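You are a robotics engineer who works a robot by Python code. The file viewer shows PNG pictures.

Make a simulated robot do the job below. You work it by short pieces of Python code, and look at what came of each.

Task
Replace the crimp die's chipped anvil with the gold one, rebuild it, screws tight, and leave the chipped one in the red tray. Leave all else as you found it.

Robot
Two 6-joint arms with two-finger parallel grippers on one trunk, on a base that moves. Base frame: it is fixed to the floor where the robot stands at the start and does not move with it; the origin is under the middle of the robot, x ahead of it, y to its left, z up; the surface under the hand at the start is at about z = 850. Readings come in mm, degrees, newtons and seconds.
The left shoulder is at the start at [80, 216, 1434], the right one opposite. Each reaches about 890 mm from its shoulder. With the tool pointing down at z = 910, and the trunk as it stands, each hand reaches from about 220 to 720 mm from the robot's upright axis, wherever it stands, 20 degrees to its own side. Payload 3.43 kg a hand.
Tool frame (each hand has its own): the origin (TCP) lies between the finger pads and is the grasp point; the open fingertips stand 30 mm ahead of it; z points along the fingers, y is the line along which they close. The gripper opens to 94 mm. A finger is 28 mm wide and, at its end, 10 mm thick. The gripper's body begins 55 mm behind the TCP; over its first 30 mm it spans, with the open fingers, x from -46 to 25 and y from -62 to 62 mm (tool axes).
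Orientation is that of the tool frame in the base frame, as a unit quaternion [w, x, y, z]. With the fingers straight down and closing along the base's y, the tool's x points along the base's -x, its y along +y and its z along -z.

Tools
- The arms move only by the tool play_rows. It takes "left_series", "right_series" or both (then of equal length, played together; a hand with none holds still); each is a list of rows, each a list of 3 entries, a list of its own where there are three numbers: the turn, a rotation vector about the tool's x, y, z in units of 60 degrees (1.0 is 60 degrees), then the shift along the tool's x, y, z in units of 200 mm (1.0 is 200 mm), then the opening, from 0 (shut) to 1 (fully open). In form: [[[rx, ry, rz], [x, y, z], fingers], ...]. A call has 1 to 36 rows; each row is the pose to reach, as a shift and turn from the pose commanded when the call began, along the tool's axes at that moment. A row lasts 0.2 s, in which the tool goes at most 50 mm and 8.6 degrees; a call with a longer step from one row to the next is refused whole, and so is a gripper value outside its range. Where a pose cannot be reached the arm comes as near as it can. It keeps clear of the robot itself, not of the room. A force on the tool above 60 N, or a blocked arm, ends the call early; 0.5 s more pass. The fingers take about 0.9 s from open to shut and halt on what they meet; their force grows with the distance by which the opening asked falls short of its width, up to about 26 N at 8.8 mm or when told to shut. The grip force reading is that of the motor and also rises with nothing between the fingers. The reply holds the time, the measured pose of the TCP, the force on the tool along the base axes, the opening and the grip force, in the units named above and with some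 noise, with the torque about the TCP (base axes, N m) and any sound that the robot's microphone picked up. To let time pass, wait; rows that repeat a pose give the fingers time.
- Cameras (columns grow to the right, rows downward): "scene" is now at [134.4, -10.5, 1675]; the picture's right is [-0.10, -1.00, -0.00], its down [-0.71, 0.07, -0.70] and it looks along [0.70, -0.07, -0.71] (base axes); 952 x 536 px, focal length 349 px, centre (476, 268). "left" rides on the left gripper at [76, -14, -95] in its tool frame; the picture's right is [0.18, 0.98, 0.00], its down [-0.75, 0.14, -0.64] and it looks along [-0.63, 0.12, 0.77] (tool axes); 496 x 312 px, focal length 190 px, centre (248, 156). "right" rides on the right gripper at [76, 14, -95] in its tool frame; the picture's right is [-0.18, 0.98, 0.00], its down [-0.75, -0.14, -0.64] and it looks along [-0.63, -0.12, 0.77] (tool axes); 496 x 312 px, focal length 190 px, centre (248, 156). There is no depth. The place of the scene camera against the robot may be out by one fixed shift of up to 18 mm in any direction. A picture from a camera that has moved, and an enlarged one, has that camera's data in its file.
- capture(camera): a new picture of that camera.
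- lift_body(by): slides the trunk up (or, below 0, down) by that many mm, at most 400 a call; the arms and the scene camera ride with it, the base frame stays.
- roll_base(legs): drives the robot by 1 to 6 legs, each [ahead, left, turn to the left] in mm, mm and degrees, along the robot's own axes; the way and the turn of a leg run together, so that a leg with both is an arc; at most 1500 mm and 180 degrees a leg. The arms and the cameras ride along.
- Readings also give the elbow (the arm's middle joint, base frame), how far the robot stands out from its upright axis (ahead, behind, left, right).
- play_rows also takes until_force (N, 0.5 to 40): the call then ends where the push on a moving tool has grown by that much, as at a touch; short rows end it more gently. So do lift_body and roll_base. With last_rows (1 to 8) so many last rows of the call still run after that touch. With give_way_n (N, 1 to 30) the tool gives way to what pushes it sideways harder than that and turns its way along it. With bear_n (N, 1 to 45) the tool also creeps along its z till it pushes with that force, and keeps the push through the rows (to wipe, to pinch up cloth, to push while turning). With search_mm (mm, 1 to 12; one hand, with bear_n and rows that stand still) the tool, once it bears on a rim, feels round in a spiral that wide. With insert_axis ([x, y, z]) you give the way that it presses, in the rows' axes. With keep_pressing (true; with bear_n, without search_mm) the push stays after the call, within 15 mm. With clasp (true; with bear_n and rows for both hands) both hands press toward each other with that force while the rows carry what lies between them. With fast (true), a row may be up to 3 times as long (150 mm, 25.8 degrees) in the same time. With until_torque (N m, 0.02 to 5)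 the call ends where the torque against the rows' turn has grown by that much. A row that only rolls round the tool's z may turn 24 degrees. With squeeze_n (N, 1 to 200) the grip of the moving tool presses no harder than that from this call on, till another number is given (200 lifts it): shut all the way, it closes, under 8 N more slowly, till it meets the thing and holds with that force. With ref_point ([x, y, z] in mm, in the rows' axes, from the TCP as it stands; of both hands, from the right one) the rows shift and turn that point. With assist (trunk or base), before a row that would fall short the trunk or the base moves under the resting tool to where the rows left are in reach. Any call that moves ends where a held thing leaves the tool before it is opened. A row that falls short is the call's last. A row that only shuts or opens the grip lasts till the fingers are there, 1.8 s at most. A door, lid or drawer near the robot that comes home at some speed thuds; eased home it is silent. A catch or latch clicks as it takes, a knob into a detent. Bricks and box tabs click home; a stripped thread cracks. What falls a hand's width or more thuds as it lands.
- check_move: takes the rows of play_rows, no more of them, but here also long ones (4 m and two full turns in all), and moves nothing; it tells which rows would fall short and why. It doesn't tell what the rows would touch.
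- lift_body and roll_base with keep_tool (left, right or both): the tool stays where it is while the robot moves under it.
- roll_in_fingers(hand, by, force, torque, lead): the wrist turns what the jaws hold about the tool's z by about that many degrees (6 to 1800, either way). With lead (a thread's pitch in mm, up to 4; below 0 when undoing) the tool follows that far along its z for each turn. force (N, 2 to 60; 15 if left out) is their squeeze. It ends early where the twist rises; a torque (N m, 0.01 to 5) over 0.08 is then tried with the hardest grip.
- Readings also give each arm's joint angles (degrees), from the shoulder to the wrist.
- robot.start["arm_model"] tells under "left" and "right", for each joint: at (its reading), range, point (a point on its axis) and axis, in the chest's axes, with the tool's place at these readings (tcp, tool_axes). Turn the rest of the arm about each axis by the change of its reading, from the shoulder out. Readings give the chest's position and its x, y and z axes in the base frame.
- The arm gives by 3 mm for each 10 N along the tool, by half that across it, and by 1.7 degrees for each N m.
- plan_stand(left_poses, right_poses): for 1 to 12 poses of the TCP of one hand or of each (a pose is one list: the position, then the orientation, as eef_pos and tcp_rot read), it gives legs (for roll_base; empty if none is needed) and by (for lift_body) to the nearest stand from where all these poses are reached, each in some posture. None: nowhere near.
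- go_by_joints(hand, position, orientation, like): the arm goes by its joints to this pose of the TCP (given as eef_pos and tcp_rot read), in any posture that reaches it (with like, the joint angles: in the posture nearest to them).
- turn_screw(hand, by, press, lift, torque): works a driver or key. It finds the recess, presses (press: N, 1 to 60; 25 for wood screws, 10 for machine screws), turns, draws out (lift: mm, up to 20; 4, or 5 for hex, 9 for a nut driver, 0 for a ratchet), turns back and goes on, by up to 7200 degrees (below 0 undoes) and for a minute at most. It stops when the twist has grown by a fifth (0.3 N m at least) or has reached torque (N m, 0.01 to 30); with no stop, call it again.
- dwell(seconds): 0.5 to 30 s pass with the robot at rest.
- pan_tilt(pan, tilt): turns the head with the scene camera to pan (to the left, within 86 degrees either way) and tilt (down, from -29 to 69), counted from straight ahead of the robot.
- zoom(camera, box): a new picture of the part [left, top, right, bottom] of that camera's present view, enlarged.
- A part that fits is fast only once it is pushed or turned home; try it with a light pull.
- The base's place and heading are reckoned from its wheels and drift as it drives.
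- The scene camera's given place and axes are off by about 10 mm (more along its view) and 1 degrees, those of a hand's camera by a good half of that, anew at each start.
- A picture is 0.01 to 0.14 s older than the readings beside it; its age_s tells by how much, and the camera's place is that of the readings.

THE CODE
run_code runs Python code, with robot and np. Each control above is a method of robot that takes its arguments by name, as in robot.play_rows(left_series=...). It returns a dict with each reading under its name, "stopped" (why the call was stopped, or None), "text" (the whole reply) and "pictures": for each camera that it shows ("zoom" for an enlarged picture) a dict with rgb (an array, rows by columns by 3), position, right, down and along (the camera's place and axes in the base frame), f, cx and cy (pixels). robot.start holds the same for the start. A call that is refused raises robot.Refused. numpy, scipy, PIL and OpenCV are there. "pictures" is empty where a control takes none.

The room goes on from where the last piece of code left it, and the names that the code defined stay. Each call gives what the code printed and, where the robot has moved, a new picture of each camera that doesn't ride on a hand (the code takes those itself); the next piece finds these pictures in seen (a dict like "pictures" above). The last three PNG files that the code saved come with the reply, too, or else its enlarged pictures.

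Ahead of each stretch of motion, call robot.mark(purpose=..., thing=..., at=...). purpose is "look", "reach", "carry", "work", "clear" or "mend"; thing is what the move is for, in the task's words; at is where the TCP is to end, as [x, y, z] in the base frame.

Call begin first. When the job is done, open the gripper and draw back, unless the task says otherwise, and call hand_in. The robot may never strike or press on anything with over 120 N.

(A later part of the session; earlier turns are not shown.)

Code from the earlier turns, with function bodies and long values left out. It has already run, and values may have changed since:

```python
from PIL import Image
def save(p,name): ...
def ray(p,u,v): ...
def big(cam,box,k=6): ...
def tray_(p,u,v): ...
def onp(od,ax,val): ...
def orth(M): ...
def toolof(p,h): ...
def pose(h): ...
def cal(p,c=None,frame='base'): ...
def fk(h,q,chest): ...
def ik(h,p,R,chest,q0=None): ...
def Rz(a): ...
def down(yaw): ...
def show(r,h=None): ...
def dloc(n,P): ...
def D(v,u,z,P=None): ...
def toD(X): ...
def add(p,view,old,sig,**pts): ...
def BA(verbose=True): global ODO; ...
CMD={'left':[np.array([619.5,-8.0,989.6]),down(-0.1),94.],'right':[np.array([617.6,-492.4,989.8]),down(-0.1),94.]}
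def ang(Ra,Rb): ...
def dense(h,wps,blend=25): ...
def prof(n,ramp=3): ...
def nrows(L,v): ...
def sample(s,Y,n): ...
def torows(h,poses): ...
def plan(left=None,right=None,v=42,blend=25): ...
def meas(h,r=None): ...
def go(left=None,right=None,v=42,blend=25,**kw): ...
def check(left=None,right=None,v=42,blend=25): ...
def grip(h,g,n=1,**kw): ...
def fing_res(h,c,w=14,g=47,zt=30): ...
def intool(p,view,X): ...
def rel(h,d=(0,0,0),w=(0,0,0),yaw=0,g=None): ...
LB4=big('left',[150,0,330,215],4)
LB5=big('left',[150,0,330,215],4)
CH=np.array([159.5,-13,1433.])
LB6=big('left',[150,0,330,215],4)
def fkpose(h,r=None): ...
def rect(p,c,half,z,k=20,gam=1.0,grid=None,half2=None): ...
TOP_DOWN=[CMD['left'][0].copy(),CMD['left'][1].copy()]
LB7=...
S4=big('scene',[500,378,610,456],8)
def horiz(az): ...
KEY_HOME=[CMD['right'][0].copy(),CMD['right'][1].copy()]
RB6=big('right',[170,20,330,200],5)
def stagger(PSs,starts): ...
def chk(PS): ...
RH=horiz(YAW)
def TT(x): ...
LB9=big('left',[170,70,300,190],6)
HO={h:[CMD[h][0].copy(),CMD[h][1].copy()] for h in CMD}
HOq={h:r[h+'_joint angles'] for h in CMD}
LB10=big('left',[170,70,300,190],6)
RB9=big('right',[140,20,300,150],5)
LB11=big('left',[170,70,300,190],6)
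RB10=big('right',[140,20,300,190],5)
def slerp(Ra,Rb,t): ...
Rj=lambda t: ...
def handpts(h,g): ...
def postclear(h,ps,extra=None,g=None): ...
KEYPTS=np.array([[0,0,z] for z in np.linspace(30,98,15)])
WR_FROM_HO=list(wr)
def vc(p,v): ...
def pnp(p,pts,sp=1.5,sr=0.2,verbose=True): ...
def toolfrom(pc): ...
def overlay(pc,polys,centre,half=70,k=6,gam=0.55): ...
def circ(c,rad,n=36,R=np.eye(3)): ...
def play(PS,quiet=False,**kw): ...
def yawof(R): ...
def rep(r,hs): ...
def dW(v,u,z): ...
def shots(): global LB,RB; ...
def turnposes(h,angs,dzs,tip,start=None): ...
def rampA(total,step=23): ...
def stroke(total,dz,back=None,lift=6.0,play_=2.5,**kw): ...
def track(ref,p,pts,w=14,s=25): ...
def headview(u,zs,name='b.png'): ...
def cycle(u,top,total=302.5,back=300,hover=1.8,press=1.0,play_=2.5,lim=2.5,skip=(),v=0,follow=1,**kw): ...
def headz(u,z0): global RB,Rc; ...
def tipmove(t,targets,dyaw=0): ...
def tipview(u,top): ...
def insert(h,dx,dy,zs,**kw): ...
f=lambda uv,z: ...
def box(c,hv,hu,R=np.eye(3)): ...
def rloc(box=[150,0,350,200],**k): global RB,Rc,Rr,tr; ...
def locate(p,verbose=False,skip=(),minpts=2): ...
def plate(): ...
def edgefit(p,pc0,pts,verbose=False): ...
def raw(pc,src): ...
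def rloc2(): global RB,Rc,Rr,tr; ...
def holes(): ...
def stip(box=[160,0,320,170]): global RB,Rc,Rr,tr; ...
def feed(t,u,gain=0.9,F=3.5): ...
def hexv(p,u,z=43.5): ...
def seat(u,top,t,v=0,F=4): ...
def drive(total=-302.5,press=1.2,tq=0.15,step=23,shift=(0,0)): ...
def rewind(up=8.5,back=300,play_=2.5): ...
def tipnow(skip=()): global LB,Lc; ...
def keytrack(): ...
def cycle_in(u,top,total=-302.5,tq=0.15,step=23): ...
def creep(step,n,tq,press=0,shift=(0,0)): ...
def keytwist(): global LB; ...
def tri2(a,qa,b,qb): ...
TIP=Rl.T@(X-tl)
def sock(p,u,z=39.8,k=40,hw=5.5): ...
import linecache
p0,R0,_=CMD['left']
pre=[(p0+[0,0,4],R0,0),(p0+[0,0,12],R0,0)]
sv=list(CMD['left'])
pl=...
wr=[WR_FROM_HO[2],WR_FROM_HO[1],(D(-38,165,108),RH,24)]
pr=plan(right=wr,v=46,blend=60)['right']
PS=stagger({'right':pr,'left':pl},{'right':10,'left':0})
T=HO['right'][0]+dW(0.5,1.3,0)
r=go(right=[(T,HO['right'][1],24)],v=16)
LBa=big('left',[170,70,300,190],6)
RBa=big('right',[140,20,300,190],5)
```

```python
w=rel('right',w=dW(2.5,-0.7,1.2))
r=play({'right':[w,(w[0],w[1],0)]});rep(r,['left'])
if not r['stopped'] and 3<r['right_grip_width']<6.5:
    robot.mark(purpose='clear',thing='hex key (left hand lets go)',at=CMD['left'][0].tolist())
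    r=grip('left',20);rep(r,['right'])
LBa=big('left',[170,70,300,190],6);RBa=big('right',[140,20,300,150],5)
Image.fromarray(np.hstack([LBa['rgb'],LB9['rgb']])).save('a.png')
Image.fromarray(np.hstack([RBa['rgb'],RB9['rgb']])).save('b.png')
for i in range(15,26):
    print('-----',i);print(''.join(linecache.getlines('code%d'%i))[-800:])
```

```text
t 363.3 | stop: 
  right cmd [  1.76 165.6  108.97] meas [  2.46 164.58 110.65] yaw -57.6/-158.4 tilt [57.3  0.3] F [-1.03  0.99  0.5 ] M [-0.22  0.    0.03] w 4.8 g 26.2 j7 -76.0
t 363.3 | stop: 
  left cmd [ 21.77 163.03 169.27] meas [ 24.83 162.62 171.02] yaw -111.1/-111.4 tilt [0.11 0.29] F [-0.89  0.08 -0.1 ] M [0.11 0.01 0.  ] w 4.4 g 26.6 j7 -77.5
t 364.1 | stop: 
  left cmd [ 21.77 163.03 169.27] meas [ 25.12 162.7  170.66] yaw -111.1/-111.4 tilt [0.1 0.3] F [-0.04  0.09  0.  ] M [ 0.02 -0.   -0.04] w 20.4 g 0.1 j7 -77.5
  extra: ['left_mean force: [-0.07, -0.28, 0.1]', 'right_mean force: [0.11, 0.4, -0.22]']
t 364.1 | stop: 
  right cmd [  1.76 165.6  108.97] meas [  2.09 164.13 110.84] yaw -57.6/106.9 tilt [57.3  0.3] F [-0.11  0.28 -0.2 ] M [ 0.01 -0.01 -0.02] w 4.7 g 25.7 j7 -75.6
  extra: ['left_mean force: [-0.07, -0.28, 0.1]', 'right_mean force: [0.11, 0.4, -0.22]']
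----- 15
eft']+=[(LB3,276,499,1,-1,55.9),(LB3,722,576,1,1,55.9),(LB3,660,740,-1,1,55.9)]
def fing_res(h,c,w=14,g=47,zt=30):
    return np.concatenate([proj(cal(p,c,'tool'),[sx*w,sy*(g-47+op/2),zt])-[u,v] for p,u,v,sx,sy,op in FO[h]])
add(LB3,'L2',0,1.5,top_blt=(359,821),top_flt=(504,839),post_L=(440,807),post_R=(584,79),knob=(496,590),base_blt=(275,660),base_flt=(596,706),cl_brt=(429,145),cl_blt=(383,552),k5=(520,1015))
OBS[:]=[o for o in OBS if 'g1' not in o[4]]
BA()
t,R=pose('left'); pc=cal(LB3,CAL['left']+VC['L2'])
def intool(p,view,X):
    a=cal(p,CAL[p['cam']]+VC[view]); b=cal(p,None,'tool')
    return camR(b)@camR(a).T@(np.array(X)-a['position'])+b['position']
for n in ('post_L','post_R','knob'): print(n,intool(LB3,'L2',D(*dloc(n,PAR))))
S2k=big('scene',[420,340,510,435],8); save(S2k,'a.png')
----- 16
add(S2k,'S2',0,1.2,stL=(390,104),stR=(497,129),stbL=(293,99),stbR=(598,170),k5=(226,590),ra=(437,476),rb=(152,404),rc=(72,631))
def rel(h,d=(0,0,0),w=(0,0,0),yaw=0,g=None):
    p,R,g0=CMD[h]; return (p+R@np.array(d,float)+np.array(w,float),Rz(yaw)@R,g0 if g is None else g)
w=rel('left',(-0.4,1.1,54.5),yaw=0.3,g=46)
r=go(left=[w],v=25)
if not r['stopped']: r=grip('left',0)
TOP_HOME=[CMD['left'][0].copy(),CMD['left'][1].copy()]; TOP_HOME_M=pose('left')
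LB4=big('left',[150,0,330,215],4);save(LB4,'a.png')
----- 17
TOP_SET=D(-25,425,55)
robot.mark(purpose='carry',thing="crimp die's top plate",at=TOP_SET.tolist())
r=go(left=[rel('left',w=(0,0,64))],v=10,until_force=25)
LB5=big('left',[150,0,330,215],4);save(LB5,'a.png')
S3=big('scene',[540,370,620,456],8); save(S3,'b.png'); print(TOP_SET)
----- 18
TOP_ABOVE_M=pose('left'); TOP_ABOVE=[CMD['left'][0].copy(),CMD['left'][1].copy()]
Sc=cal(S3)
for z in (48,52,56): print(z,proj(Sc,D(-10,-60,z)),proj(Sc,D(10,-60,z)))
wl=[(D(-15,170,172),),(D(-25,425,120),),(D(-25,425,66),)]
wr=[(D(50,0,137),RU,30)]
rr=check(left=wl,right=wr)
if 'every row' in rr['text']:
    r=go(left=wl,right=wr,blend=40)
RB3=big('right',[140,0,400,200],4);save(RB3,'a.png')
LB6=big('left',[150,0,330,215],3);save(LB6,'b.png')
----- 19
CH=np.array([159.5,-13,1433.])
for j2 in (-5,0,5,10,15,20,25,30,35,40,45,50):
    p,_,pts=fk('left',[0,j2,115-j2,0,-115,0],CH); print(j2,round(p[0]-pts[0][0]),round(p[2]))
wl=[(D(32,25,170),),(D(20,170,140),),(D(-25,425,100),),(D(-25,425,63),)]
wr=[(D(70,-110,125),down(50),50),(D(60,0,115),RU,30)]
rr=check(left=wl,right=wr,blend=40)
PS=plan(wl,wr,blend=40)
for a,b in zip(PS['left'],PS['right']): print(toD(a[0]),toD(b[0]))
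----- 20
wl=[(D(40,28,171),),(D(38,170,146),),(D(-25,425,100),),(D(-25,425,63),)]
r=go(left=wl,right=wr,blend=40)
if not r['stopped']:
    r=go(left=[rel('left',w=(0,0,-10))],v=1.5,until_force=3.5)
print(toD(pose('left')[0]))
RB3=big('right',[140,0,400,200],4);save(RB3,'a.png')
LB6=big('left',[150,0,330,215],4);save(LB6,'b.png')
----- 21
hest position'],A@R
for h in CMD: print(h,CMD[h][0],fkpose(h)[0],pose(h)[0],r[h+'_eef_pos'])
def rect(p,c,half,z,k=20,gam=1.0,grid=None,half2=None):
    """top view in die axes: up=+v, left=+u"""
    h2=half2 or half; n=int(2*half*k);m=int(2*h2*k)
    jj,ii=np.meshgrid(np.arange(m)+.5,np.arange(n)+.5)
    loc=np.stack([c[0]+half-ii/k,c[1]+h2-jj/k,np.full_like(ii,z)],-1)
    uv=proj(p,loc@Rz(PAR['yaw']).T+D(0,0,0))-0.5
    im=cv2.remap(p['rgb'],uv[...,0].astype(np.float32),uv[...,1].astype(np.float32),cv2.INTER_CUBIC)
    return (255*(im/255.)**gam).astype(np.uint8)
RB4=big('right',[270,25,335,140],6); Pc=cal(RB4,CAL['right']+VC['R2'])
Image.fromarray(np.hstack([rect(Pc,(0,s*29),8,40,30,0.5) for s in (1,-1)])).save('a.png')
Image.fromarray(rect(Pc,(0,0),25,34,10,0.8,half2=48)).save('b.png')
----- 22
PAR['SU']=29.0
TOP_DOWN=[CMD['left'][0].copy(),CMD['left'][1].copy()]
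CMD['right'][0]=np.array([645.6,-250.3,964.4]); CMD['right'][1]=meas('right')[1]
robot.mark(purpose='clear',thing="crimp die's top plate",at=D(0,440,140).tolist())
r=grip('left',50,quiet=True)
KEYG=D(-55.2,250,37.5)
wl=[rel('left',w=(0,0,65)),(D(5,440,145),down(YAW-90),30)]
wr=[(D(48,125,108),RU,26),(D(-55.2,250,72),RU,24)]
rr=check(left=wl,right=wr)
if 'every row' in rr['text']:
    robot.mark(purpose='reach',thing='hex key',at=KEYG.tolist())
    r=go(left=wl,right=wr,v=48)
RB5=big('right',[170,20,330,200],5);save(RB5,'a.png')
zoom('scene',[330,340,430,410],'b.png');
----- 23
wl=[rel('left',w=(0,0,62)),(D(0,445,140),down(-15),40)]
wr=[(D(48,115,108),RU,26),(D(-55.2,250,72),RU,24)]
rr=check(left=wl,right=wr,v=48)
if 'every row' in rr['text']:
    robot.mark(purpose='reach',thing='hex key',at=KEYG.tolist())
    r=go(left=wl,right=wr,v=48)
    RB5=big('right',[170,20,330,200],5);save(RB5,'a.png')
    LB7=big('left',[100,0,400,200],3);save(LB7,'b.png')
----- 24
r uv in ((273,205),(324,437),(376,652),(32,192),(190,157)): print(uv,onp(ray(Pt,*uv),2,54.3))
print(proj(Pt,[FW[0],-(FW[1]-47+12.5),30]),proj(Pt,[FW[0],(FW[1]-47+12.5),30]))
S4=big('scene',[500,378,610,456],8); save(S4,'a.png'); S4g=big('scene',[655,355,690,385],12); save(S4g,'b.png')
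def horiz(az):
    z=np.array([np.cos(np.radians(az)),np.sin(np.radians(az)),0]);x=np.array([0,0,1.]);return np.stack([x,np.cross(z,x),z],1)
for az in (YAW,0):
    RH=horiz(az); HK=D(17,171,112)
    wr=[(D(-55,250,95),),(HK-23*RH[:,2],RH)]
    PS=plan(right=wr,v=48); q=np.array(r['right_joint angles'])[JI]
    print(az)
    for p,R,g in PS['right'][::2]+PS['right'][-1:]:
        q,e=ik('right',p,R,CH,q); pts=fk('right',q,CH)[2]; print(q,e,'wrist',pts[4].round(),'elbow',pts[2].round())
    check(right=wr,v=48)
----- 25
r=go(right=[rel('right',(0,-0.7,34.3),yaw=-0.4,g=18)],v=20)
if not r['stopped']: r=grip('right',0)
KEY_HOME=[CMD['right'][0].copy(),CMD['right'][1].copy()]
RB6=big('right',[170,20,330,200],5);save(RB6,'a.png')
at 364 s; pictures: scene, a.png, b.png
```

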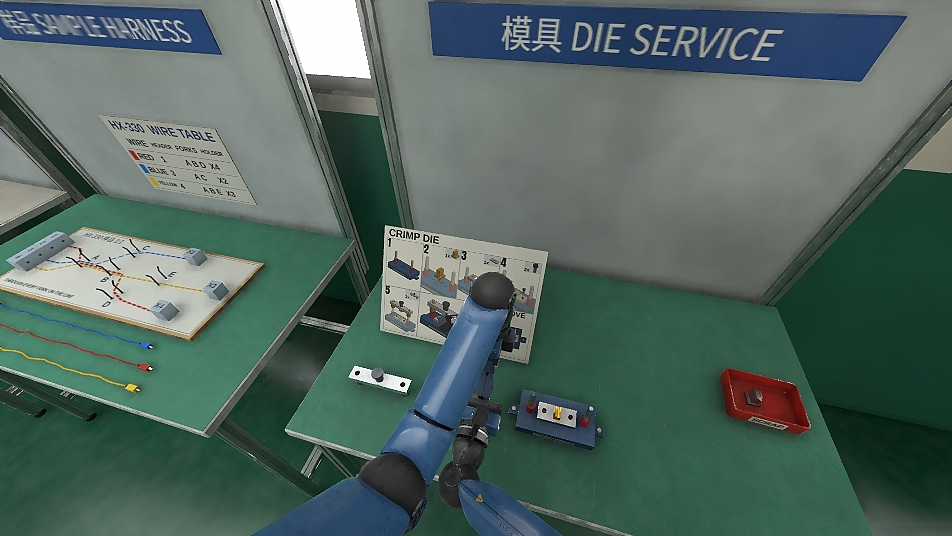

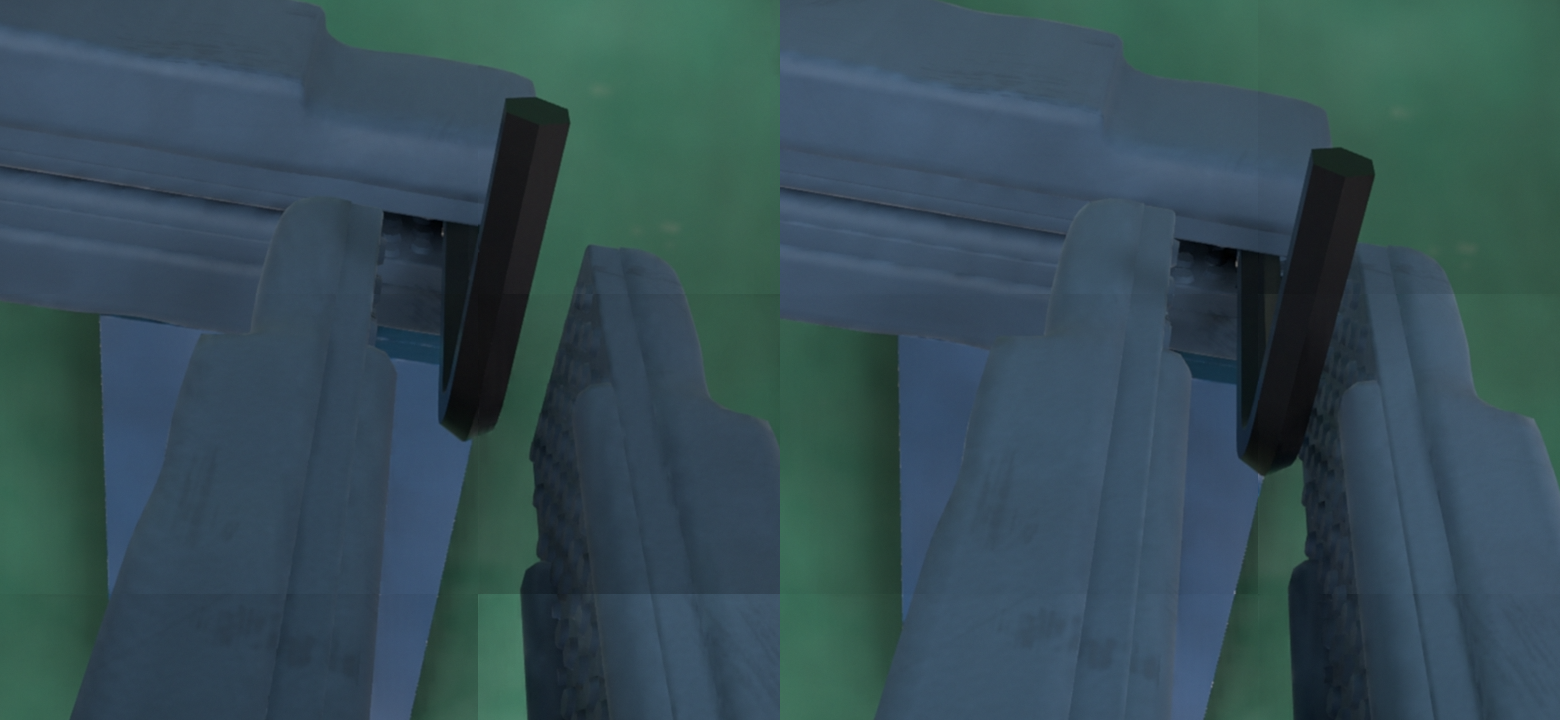

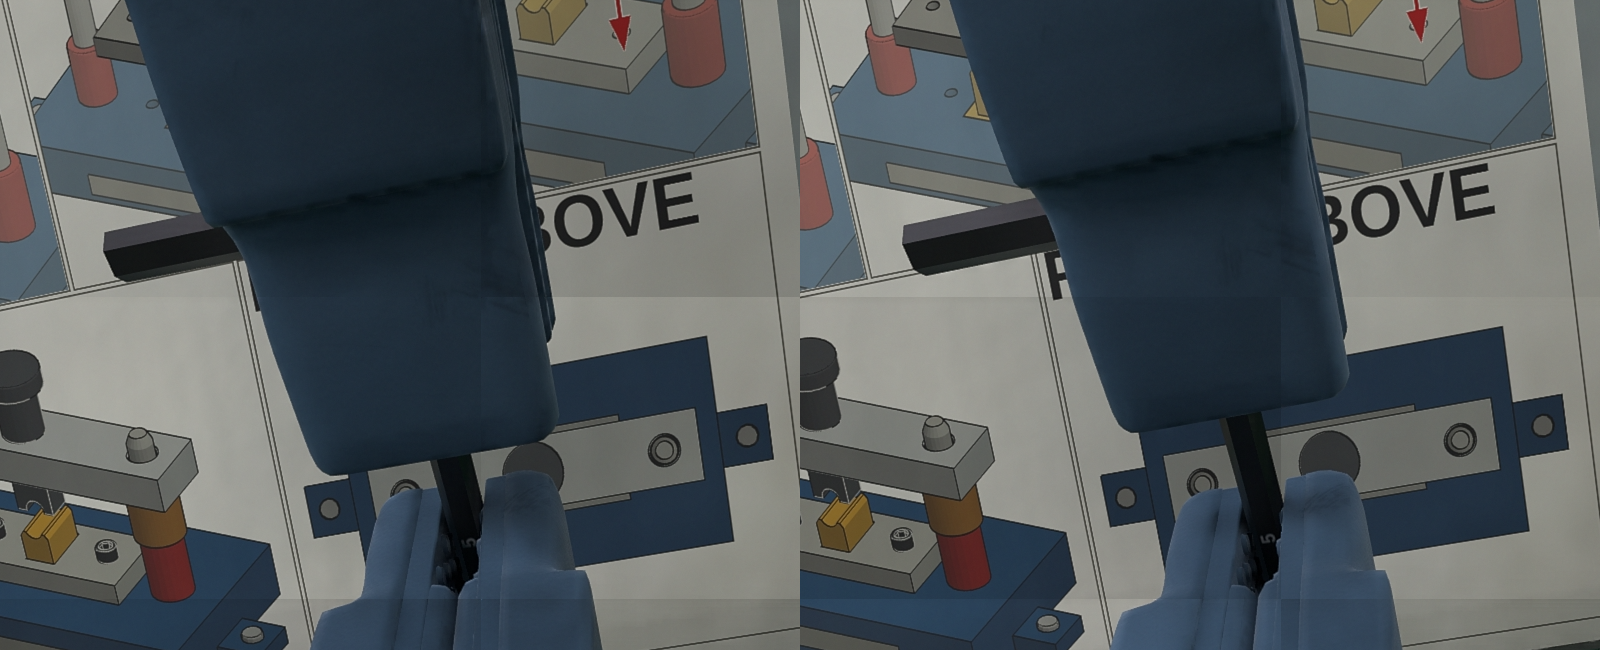

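```python
pl=plan(left=[(D(22,235,167),HO['left'][1],26),(D(-5,440,138),down(-10),50)],v=46,blend=20)['left']
pr=plan(right=[(D(-55,250,95),KEY_HOME[1]),(KEY_HOME[0]+[0,0,8],KEY_HOME[1])],v=46)['right']
print(len(pl),len(pr))
PS=stagger({'right':pr,'left':pl},{'right':10,'left':0})
for (p,R,g),(p2,R2,_) in list(zip(PS['right'],PS['left']))[::2]:
    print('R',toD(p).round(),'wrist',toD(p-205*R[:,2]).round(),'L',toD(p2).round(),round(yawof(R2)))
print(postclear('right',PS['right']))
ok=chk(PS)
```

```text
18 20
R [  2. 166. 109.] wrist [-203.  165.  109.] L [ 22. 174. 169.] -111
R [  2. 166. 109.] wrist [-203.  165.  109.] L [ 22. 227. 167.] -111
R [  2. 166. 109.] wrist [-203.  165.  109.] L [ 18. 264. 163.] -97
R [  2. 166. 109.] wrist [-203.  165.  109.] L [ 14. 294. 159.] -82
R [  2. 166. 109.] wrist [-203.  165.  109.] L [ 10. 325. 154.] -67
R [  1. 167. 109.] wrist [-204.  170.  113.] L [  6. 356. 150.] -52
R [ -4. 174. 108.] wrist [-206.  195.  132.] L [  2. 386. 146.] -36
R [-11. 184. 106.] wrist [-201.  230.  166.] L [ -2. 417. 141.] -21
R [-18. 195. 104.] wrist [-189.  256.  200.] L [ -4. 436. 139.] -12
R [-25. 205. 102.] wrist [-168.  274.  232.] L [ -5. 440. 138.] -10
R [-32. 216. 101.] wrist [-143.  282.  260.] L [ -5. 440. 138.] -10
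R [-39. 227.  99.] wrist [-115.  280.  282.] L [ -5. 440. 138.] -10
R [-47. 237.  97.] wrist [-86. 271. 295.] L [ -5. 440. 138.] -10
R [-54. 248.  95.] wrist [-60. 254. 300.] L [ -5. 440. 138.] -10
R [-55. 250.  56.] wrist [-55. 250. 261.] L [ -5. 440. 138.] -10
67.3
30 rows: every row is in reach
at 364 s; pictures: scene
```

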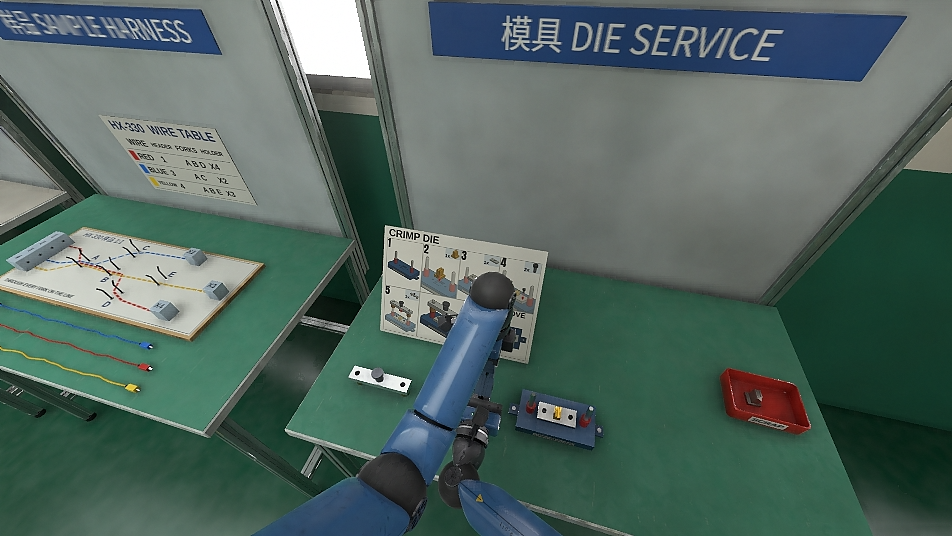

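```python
robot.mark(purpose='carry',thing='hex key (back to its rest)',at=KEY_HOME[0].tolist())
r=play(PS)
RBa=big('right',[170,20,330,200],5)
Image.fromarray(np.hstack([RBa['rgb'],RB6['rgb']])).save('a.png')
LBa=big('left',[100,0,400,200],3);Image.fromarray(np.hstack([LBa['rgb'],LB7['rgb']])).save('b.png')
print(toD(cal(RBa)['position']),toD(cal(RB6)['position']))
```

```text
t 370.5 | stop: 
  right cmd [-54.87 249.91  45.47] meas [-54.23 249.51  47.87] yaw 68.5/68.5 tilt [-0.49 -0.1 ] F [-0.03 -0.76  0.4 ] M [-0.04  0.01  0.  ] w 4.7 g 25.7 j7 -35.7
  left cmd [ -5. 440. 138.] meas [ -2.11 439.7  140.19] yaw -10.0/-10.0 tilt [0.24 0.18] F [-0.52  0.23  0.1 ] M [ 0.02 -0.02 -0.03] w 50.3 g 0.0 j7 -7.7
[-76.13 171.87 146.07] [-78.8  172.92 136.41]
at 370 s; pictures: scene, a.png, b.png
```

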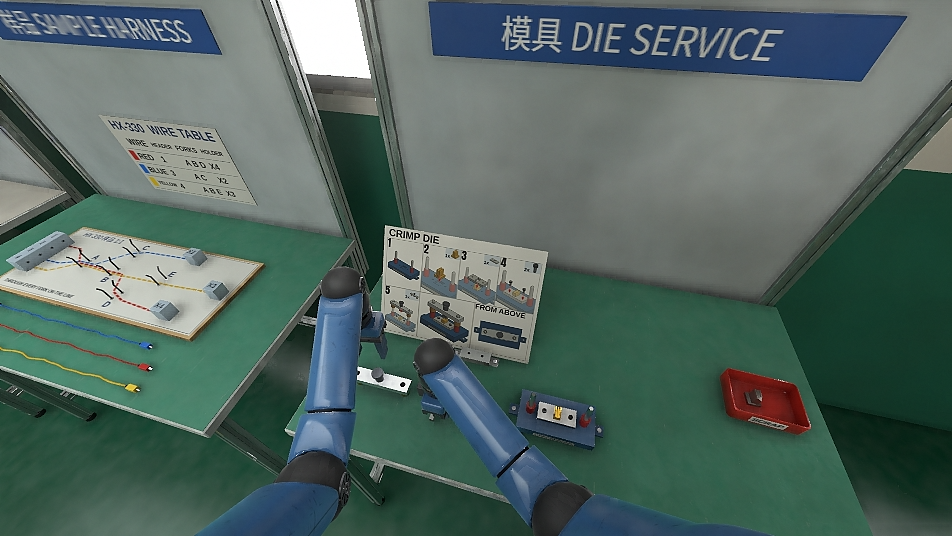

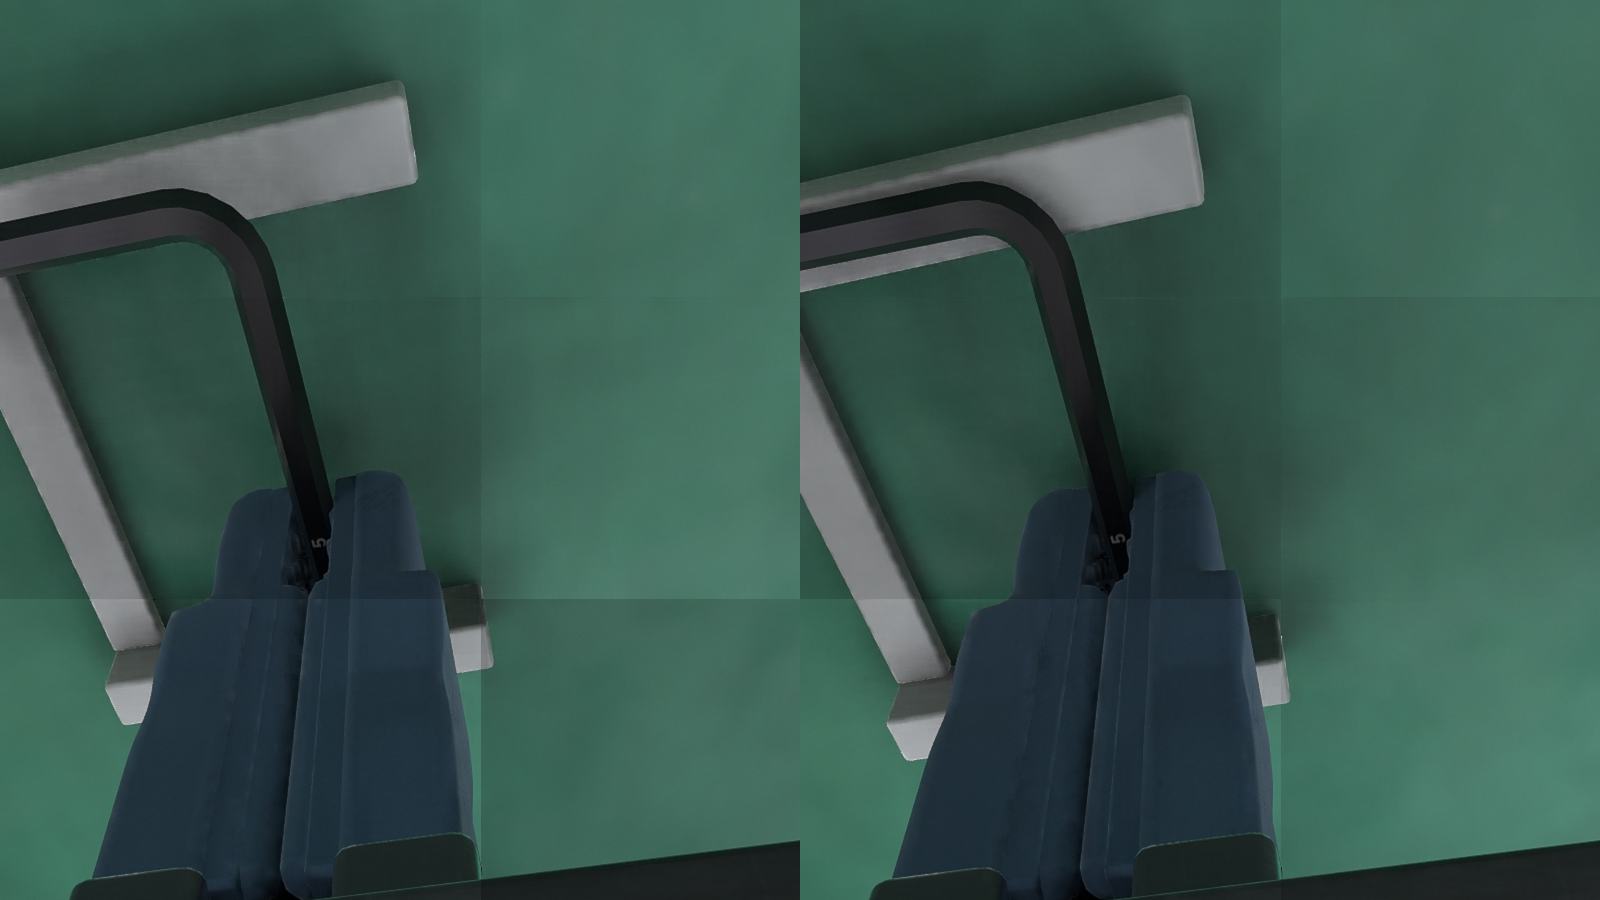

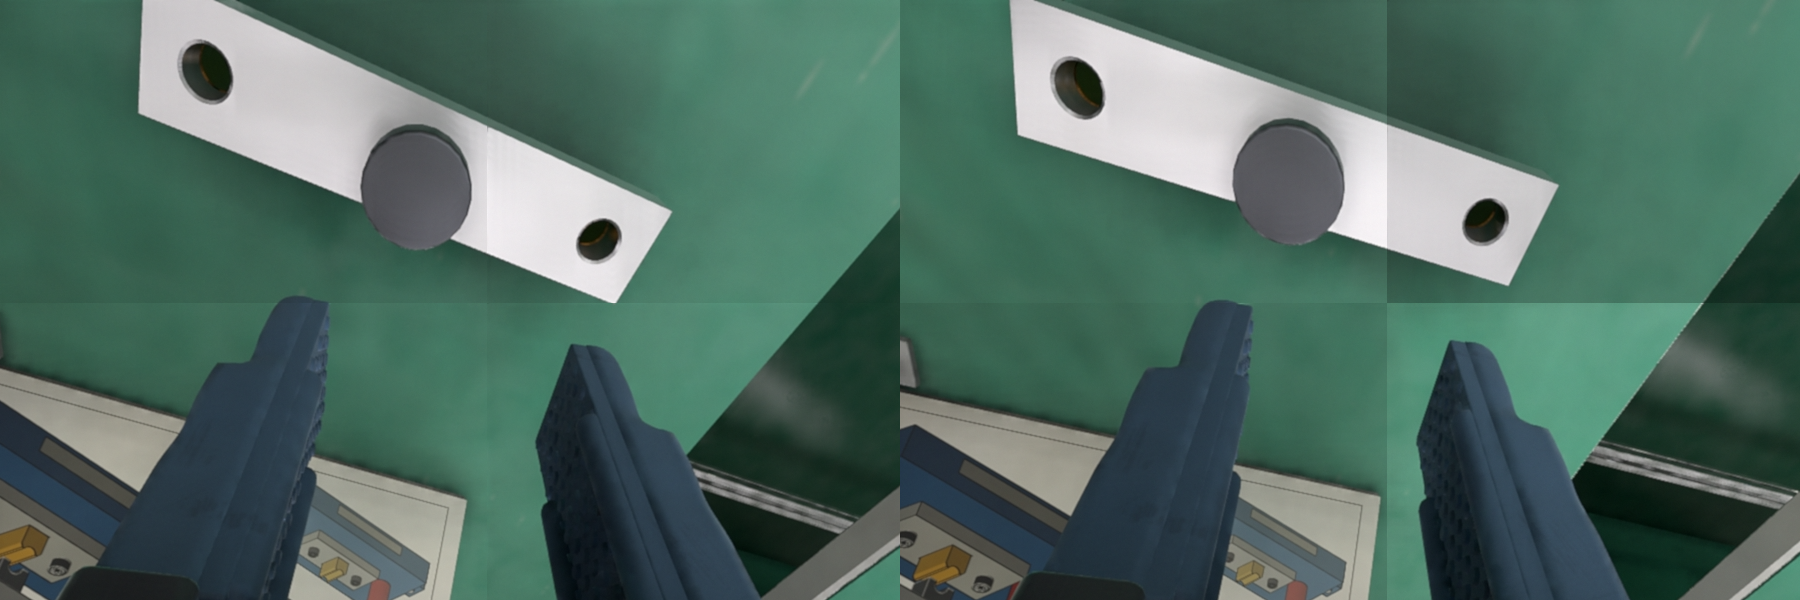

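```python
T=KEY_HOME[0]+dW(-1.2,0,0)
r=play({'right':[(T+[0,0,z],KEY_HOME[1],0) for z in (5.5,3,1.2,0,-1,-2,-3,-4)]},until_force=2.0)
RBa=big('right',[170,20,330,200],5)
Image.fromarray(np.hstack([RBa['rgb'],RB6['rgb']])).save('a.png')
print(toD(cal(RBa)['position']),toD(cal(RB6)['position']))
if r['stopped'] and toD(cal(RBa)['position'])[2]<138.5:
    robot.mark(purpose='clear',thing='hex key',at=D(-55,250,95).tolist())
    r=grip('right',22)
    save(big('right',[170,20,330,200],4),'b.png')
```

```text
t 372.4 | stop: stopped in row 7 (right hand): the force on the tool changed by as much as was asked; the commanded pose now lies on the row's line, as far 
  right cmd [-56.07 249.91  37.5 ] meas [-54.12 249.48  37.99] yaw 68.5/68.6 tilt [-0.38  0.02] F [-0.72 -0.92  1.  ] M [ 0.04 -0.   -0.02] w 4.7 g 25.9 j7 -35.7
[-76.45 171.84 136.44] [-78.8  172.92 136.41]
t 373.1 | stop: 
  right cmd [-56.07 249.91  37.5 ] meas [-53.95 249.54  37.52] yaw 68.5/68.6 tilt [-0.37 -0.07] F [ 0.49  0.94 -0.2 ] M [-0.03  0.01  0.01] w 21.6 g 0.2 j7 -35.7
  extra: ['left_mean force: [0.07, -0.51, -0.05]', 'right_mean force: [-0.3, -0.14, 0.45]']
at 373 s; pictures: scene, a.png, b.png
```

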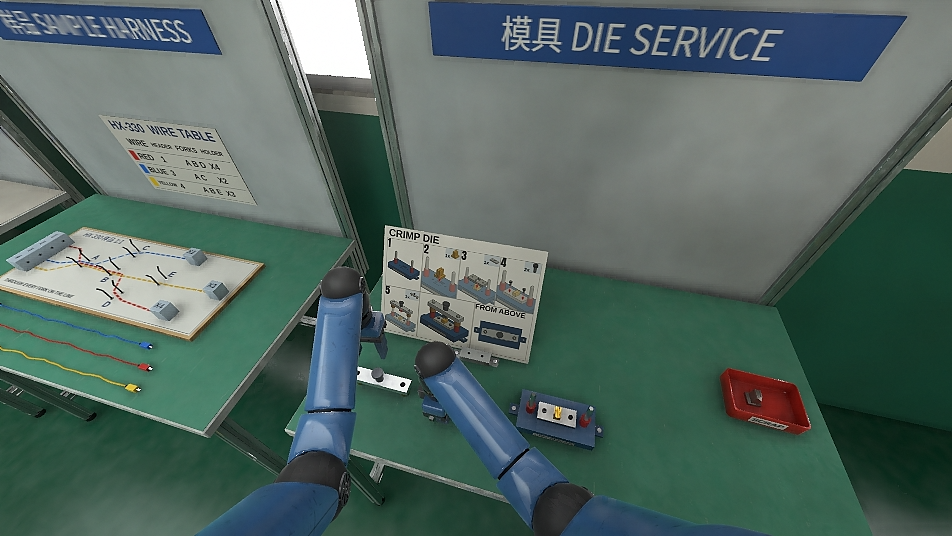

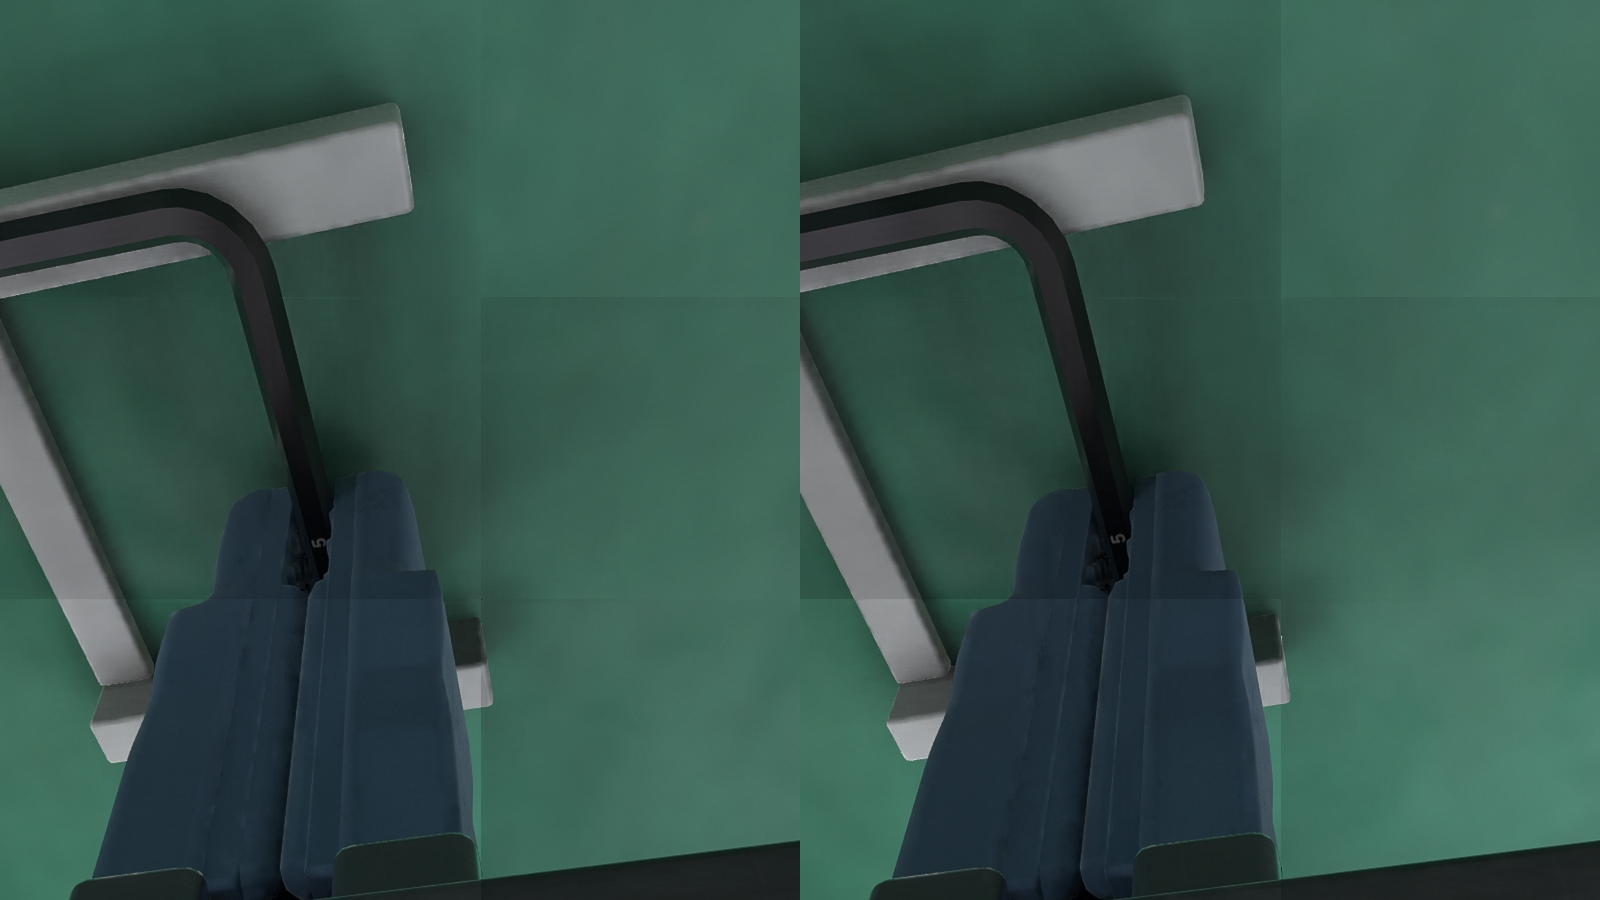

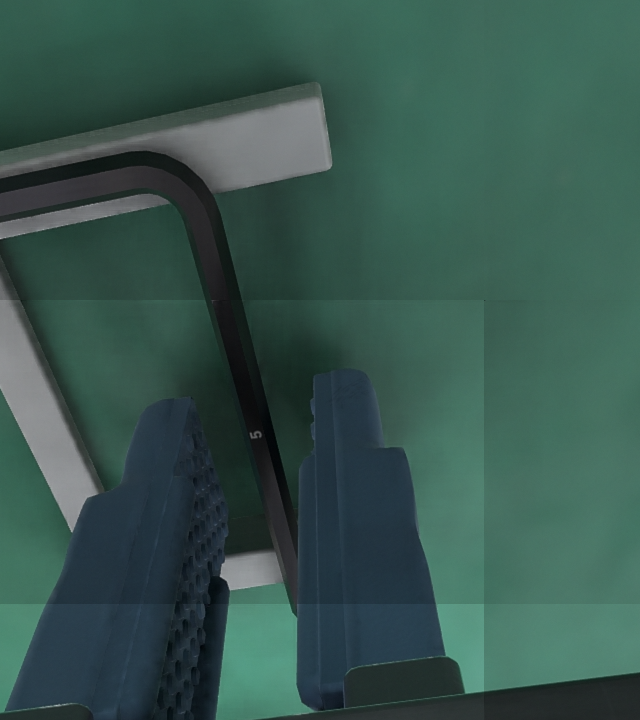

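```python
pr=plan(right=[(D(-56,250,75),KEY_HOME[1],24),(D(52,115,108),down(55)),(D(60,-100,112),down(20)),(D(-15,-235,105),down(0),24)],v=48,blend=45)['right']
pl=plan(left=[(TOP_DOWN[0]+[0,0,52],TOP_DOWN[1],54)],v=40)['left']
print(len(pl),len(pr),postclear('right',pr))
PS=stagger({'right':pr,'left':pl},{'right':0,'left':max(4,len(pr)-len(pl))})
for (p,R,g),(p2,R2,_) in list(zip(PS['right'],PS['left']))[::1]:
    print('R',toD(p).round(),round(yawof(R)),'L',toD(p2).round(),round(yawof(R2)))
if chk(PS) and postclear('right',pr)>12:
    robot.mark(purpose='reach',thing="crimp die's top plate",at=TOP_DOWN[0].tolist())
    r=play(PS)
    LBa=big('left',[150,0,330,215],4);save(LBa,'a.png')
    RB=big('right',[380,80,496,230],6);save(RB,'b.png')
    Sx=big('scene',[500,378,610,456],8);Image.fromarray(np.hstack([Sx['rgb'],S4['rgb']])).save('c.png')
```

```text
15 16 19.4
R [-56. 250.  49.] 68 L [ -5. 440. 138.] -10
R [-54. 248.  69.] 68 L [ -5. 440. 138.] -10
R [-38. 227.  81.] 66 L [ -5. 440. 138.] -10
R [-10. 193.  89.] 63 L [ -5. 440. 138.] -10
R [ 17. 158.  97.] 59 L [ -5. 440. 137.] -8
R [ 41. 122. 105.] 55 L [ -6. 439. 136.] -5
R [ 53.  82. 108.] 50 L [ -8. 438. 134.] 0
R [ 55.  37. 109.] 42 L [ -9. 437. 132.] 6
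R [ 57.  -8. 110.] 35 L [-11. 436. 129.] 13
R [ 58. -53. 111.] 28 L [-13. 434. 126.] 20
R [ 55. -96. 111.] 21 L [-14. 433. 124.] 26
R [  39. -137.  110.] 15 L [-16. 432. 121.] 33
R [  18. -176.  108.] 9 L [-18. 430. 119.] 39
R [   1. -206.  107.] 4 L [-19. 429. 116.] 46
R [ -10. -225.  106.] 1 L [-21. 428. 113.] 53
R [ -15. -235.  105.] 0 L [-23. 427. 111.] 59
R [ -15. -235.  105.] 0 L [-24. 426. 109.] 64
R [ -15. -235.  105.] 0 L [-25. 425. 108.] 67
R [ -15. -235.  105.] 0 L [-25. 425. 107.] 69
19 rows: every row is in reach
t 377.3 | stop: 
  right cmd [ -15. -235.  105.] meas [ -14.44 -235.43  108.23] yaw -0.0/-0.0 tilt [ 0.08 -0.2 ] F [ 0.04 -0.09  0.3 ] M [ 0.02  0.02 -0.04] w 24.7 g 0.1 j7 -40.5
  left cmd [-25.23 424.8  106.86] meas [-21.14 424.89 109.42] yaw 69.0/69.0 tilt [-0.19  0.17] F [-0.02  0.32  0.6 ] M [-0.03 -0.01 -0.01] w 53.3 g 0.1 j7 72.2
at 377 s; pictures: scene, a.png, b.png, c.png
```

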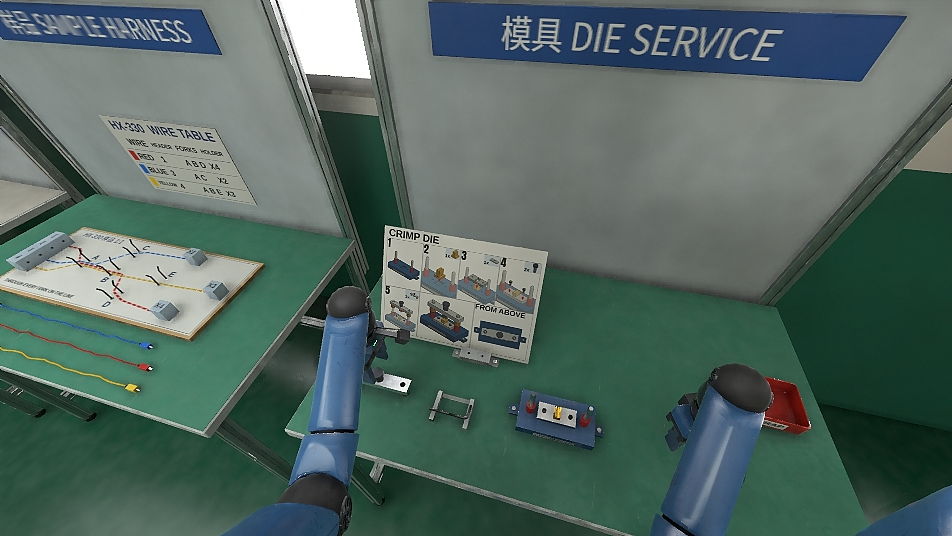

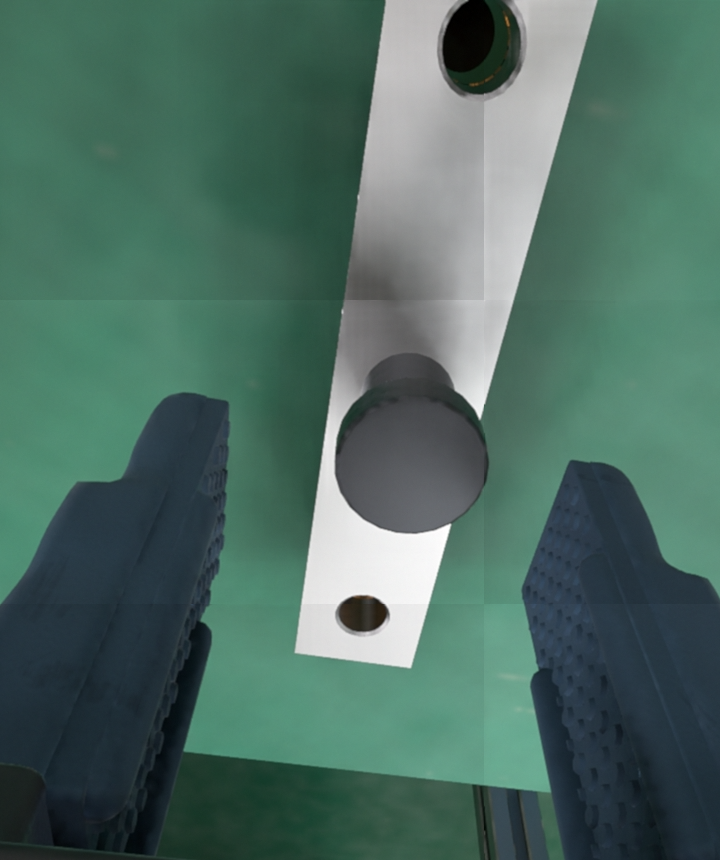

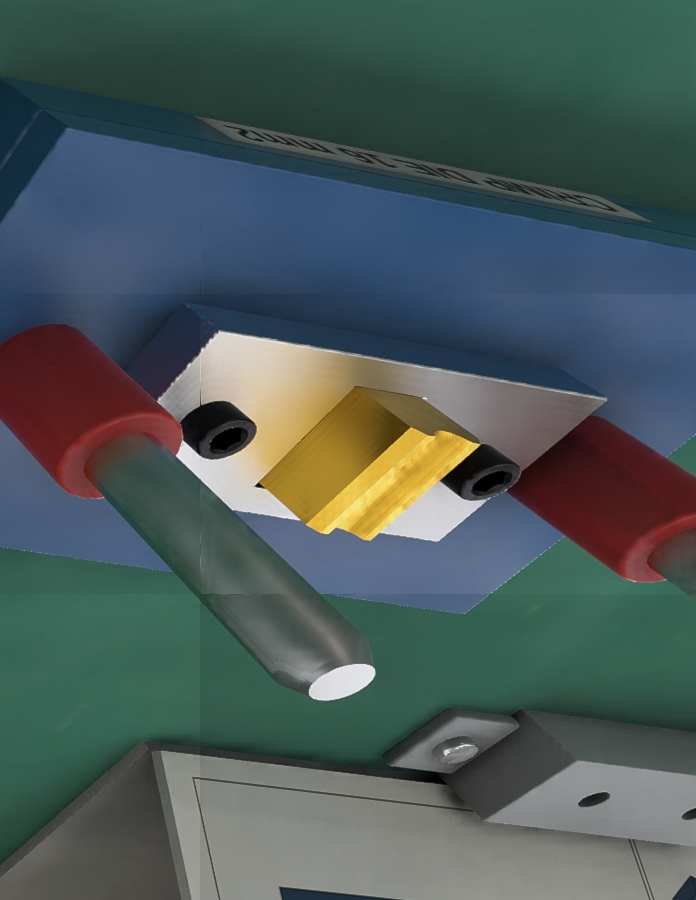

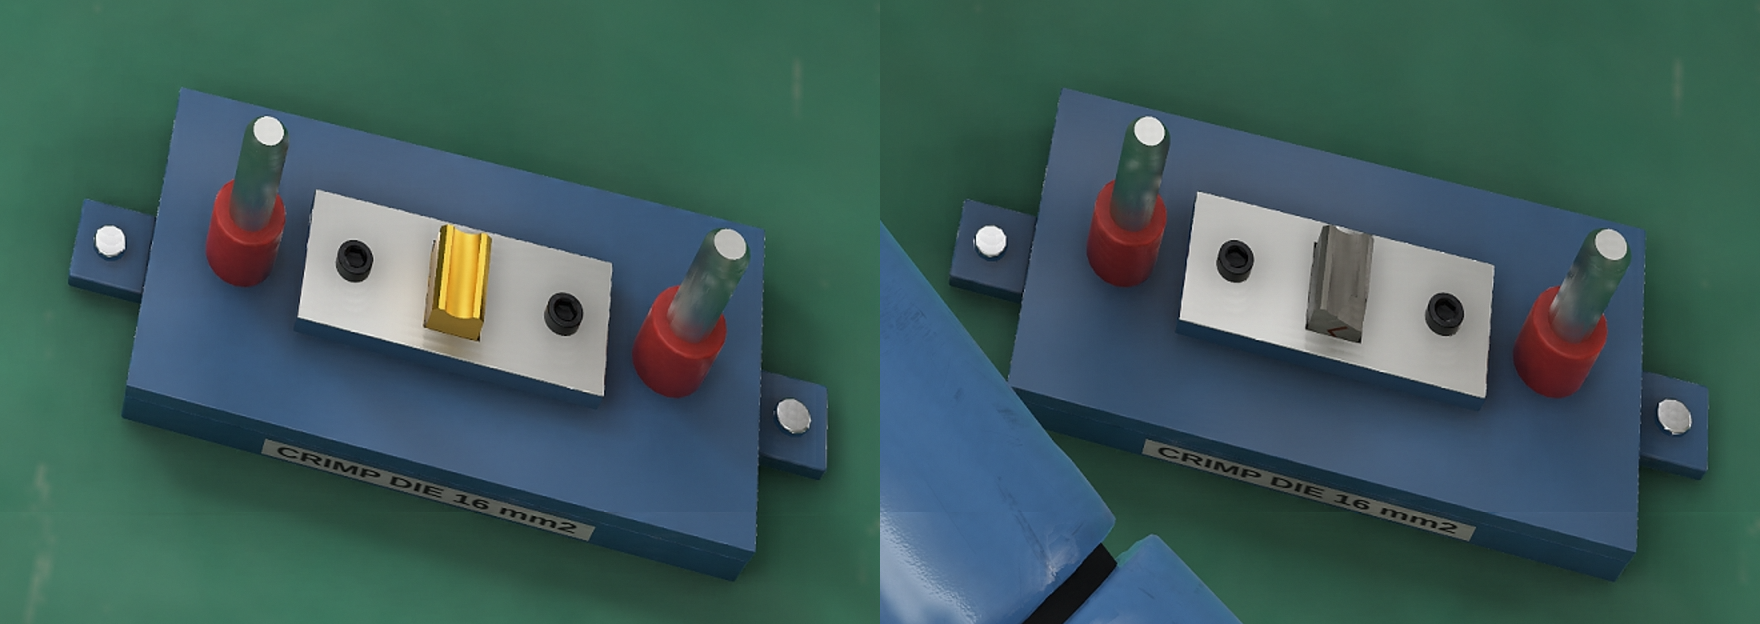

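```python
Lt=cal(LBa,None,'tool');pl_,Rl=pose('left');print(toD(pl_))
zt=toD(pl_)[2]-40
for uv in ((482,43),(362,615),(295,653),(411,668)): print(uv,onp(ray(Lt,*uv),2,zt))
Image.fromarray(np.hstack([LB4['rgb'],LB5['rgb']])).save('a.png')
print('then',toD(toolfrom(cal(LB6))[0]),toD(toolfrom(cal(LBa))[0]))
```

```text
[-20.75 424.58 109.19]
(482, 43) [62.03  3.58 69.19]
(362, 615) [-57.18   3.28  69.19]
(295, 653) [-73.54 -12.37  69.19]
(411, 668) [-73.35  19.41  69.19]
then [-25.51 424.98  54.87] [-20.75 424.58 109.19]
at 377 s; pictures: a.png
```

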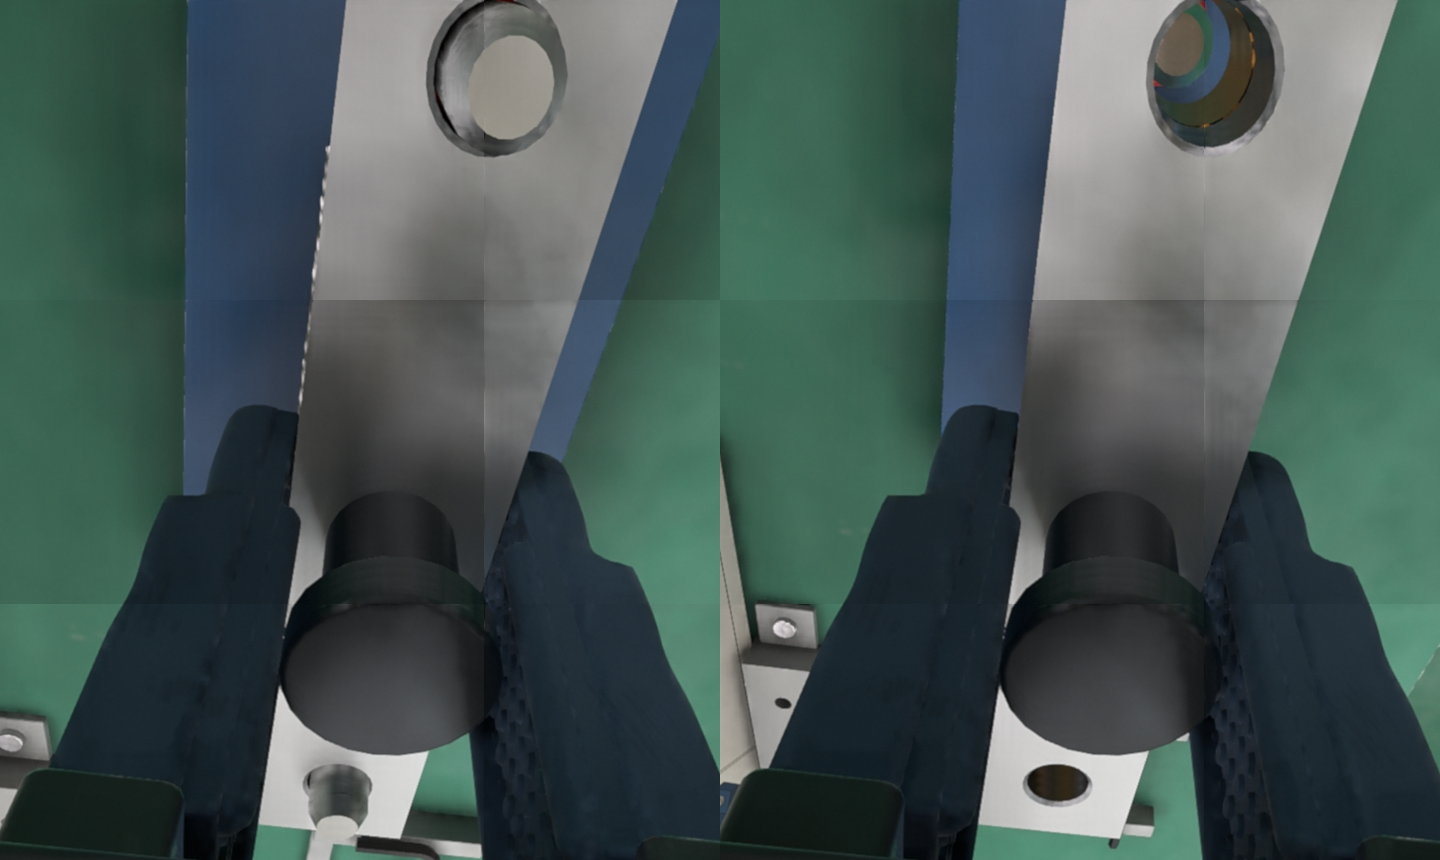

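```python
L5=cal(LB5,None,'tool');print(onp(ray(L5,495,72),2,15.2),onp(ray(L5,337,784),2,15.2))
r=go(left=[(TOP_DOWN[0]+dW(-2.2,-1.2,-0.5),TOP_DOWN[1],46)],v=22)
LBa=big('left',[150,0,330,215],4);Image.fromarray(np.hstack([LBa['rgb'],LB6['rgb']])).save('a.png');print(toD(pose('left')[0]))
```

```text
[61.68 -0.03 15.2 ] [-57.73  -0.18  15.2 ]
t 378.5 | stop: 
  left cmd [-27.43 423.6   54.36] meas [-25.09 421.94  56.25] yaw 69.0/68.9 tilt [0.05 0.24] F [-0.84 -0.86  0.2 ] M [-0.01 -0.   -0.04] w 46.6 g 0.1 j7 72.4
[-24.44 421.39  56.05]
at 379 s; pictures: scene, a.png
```

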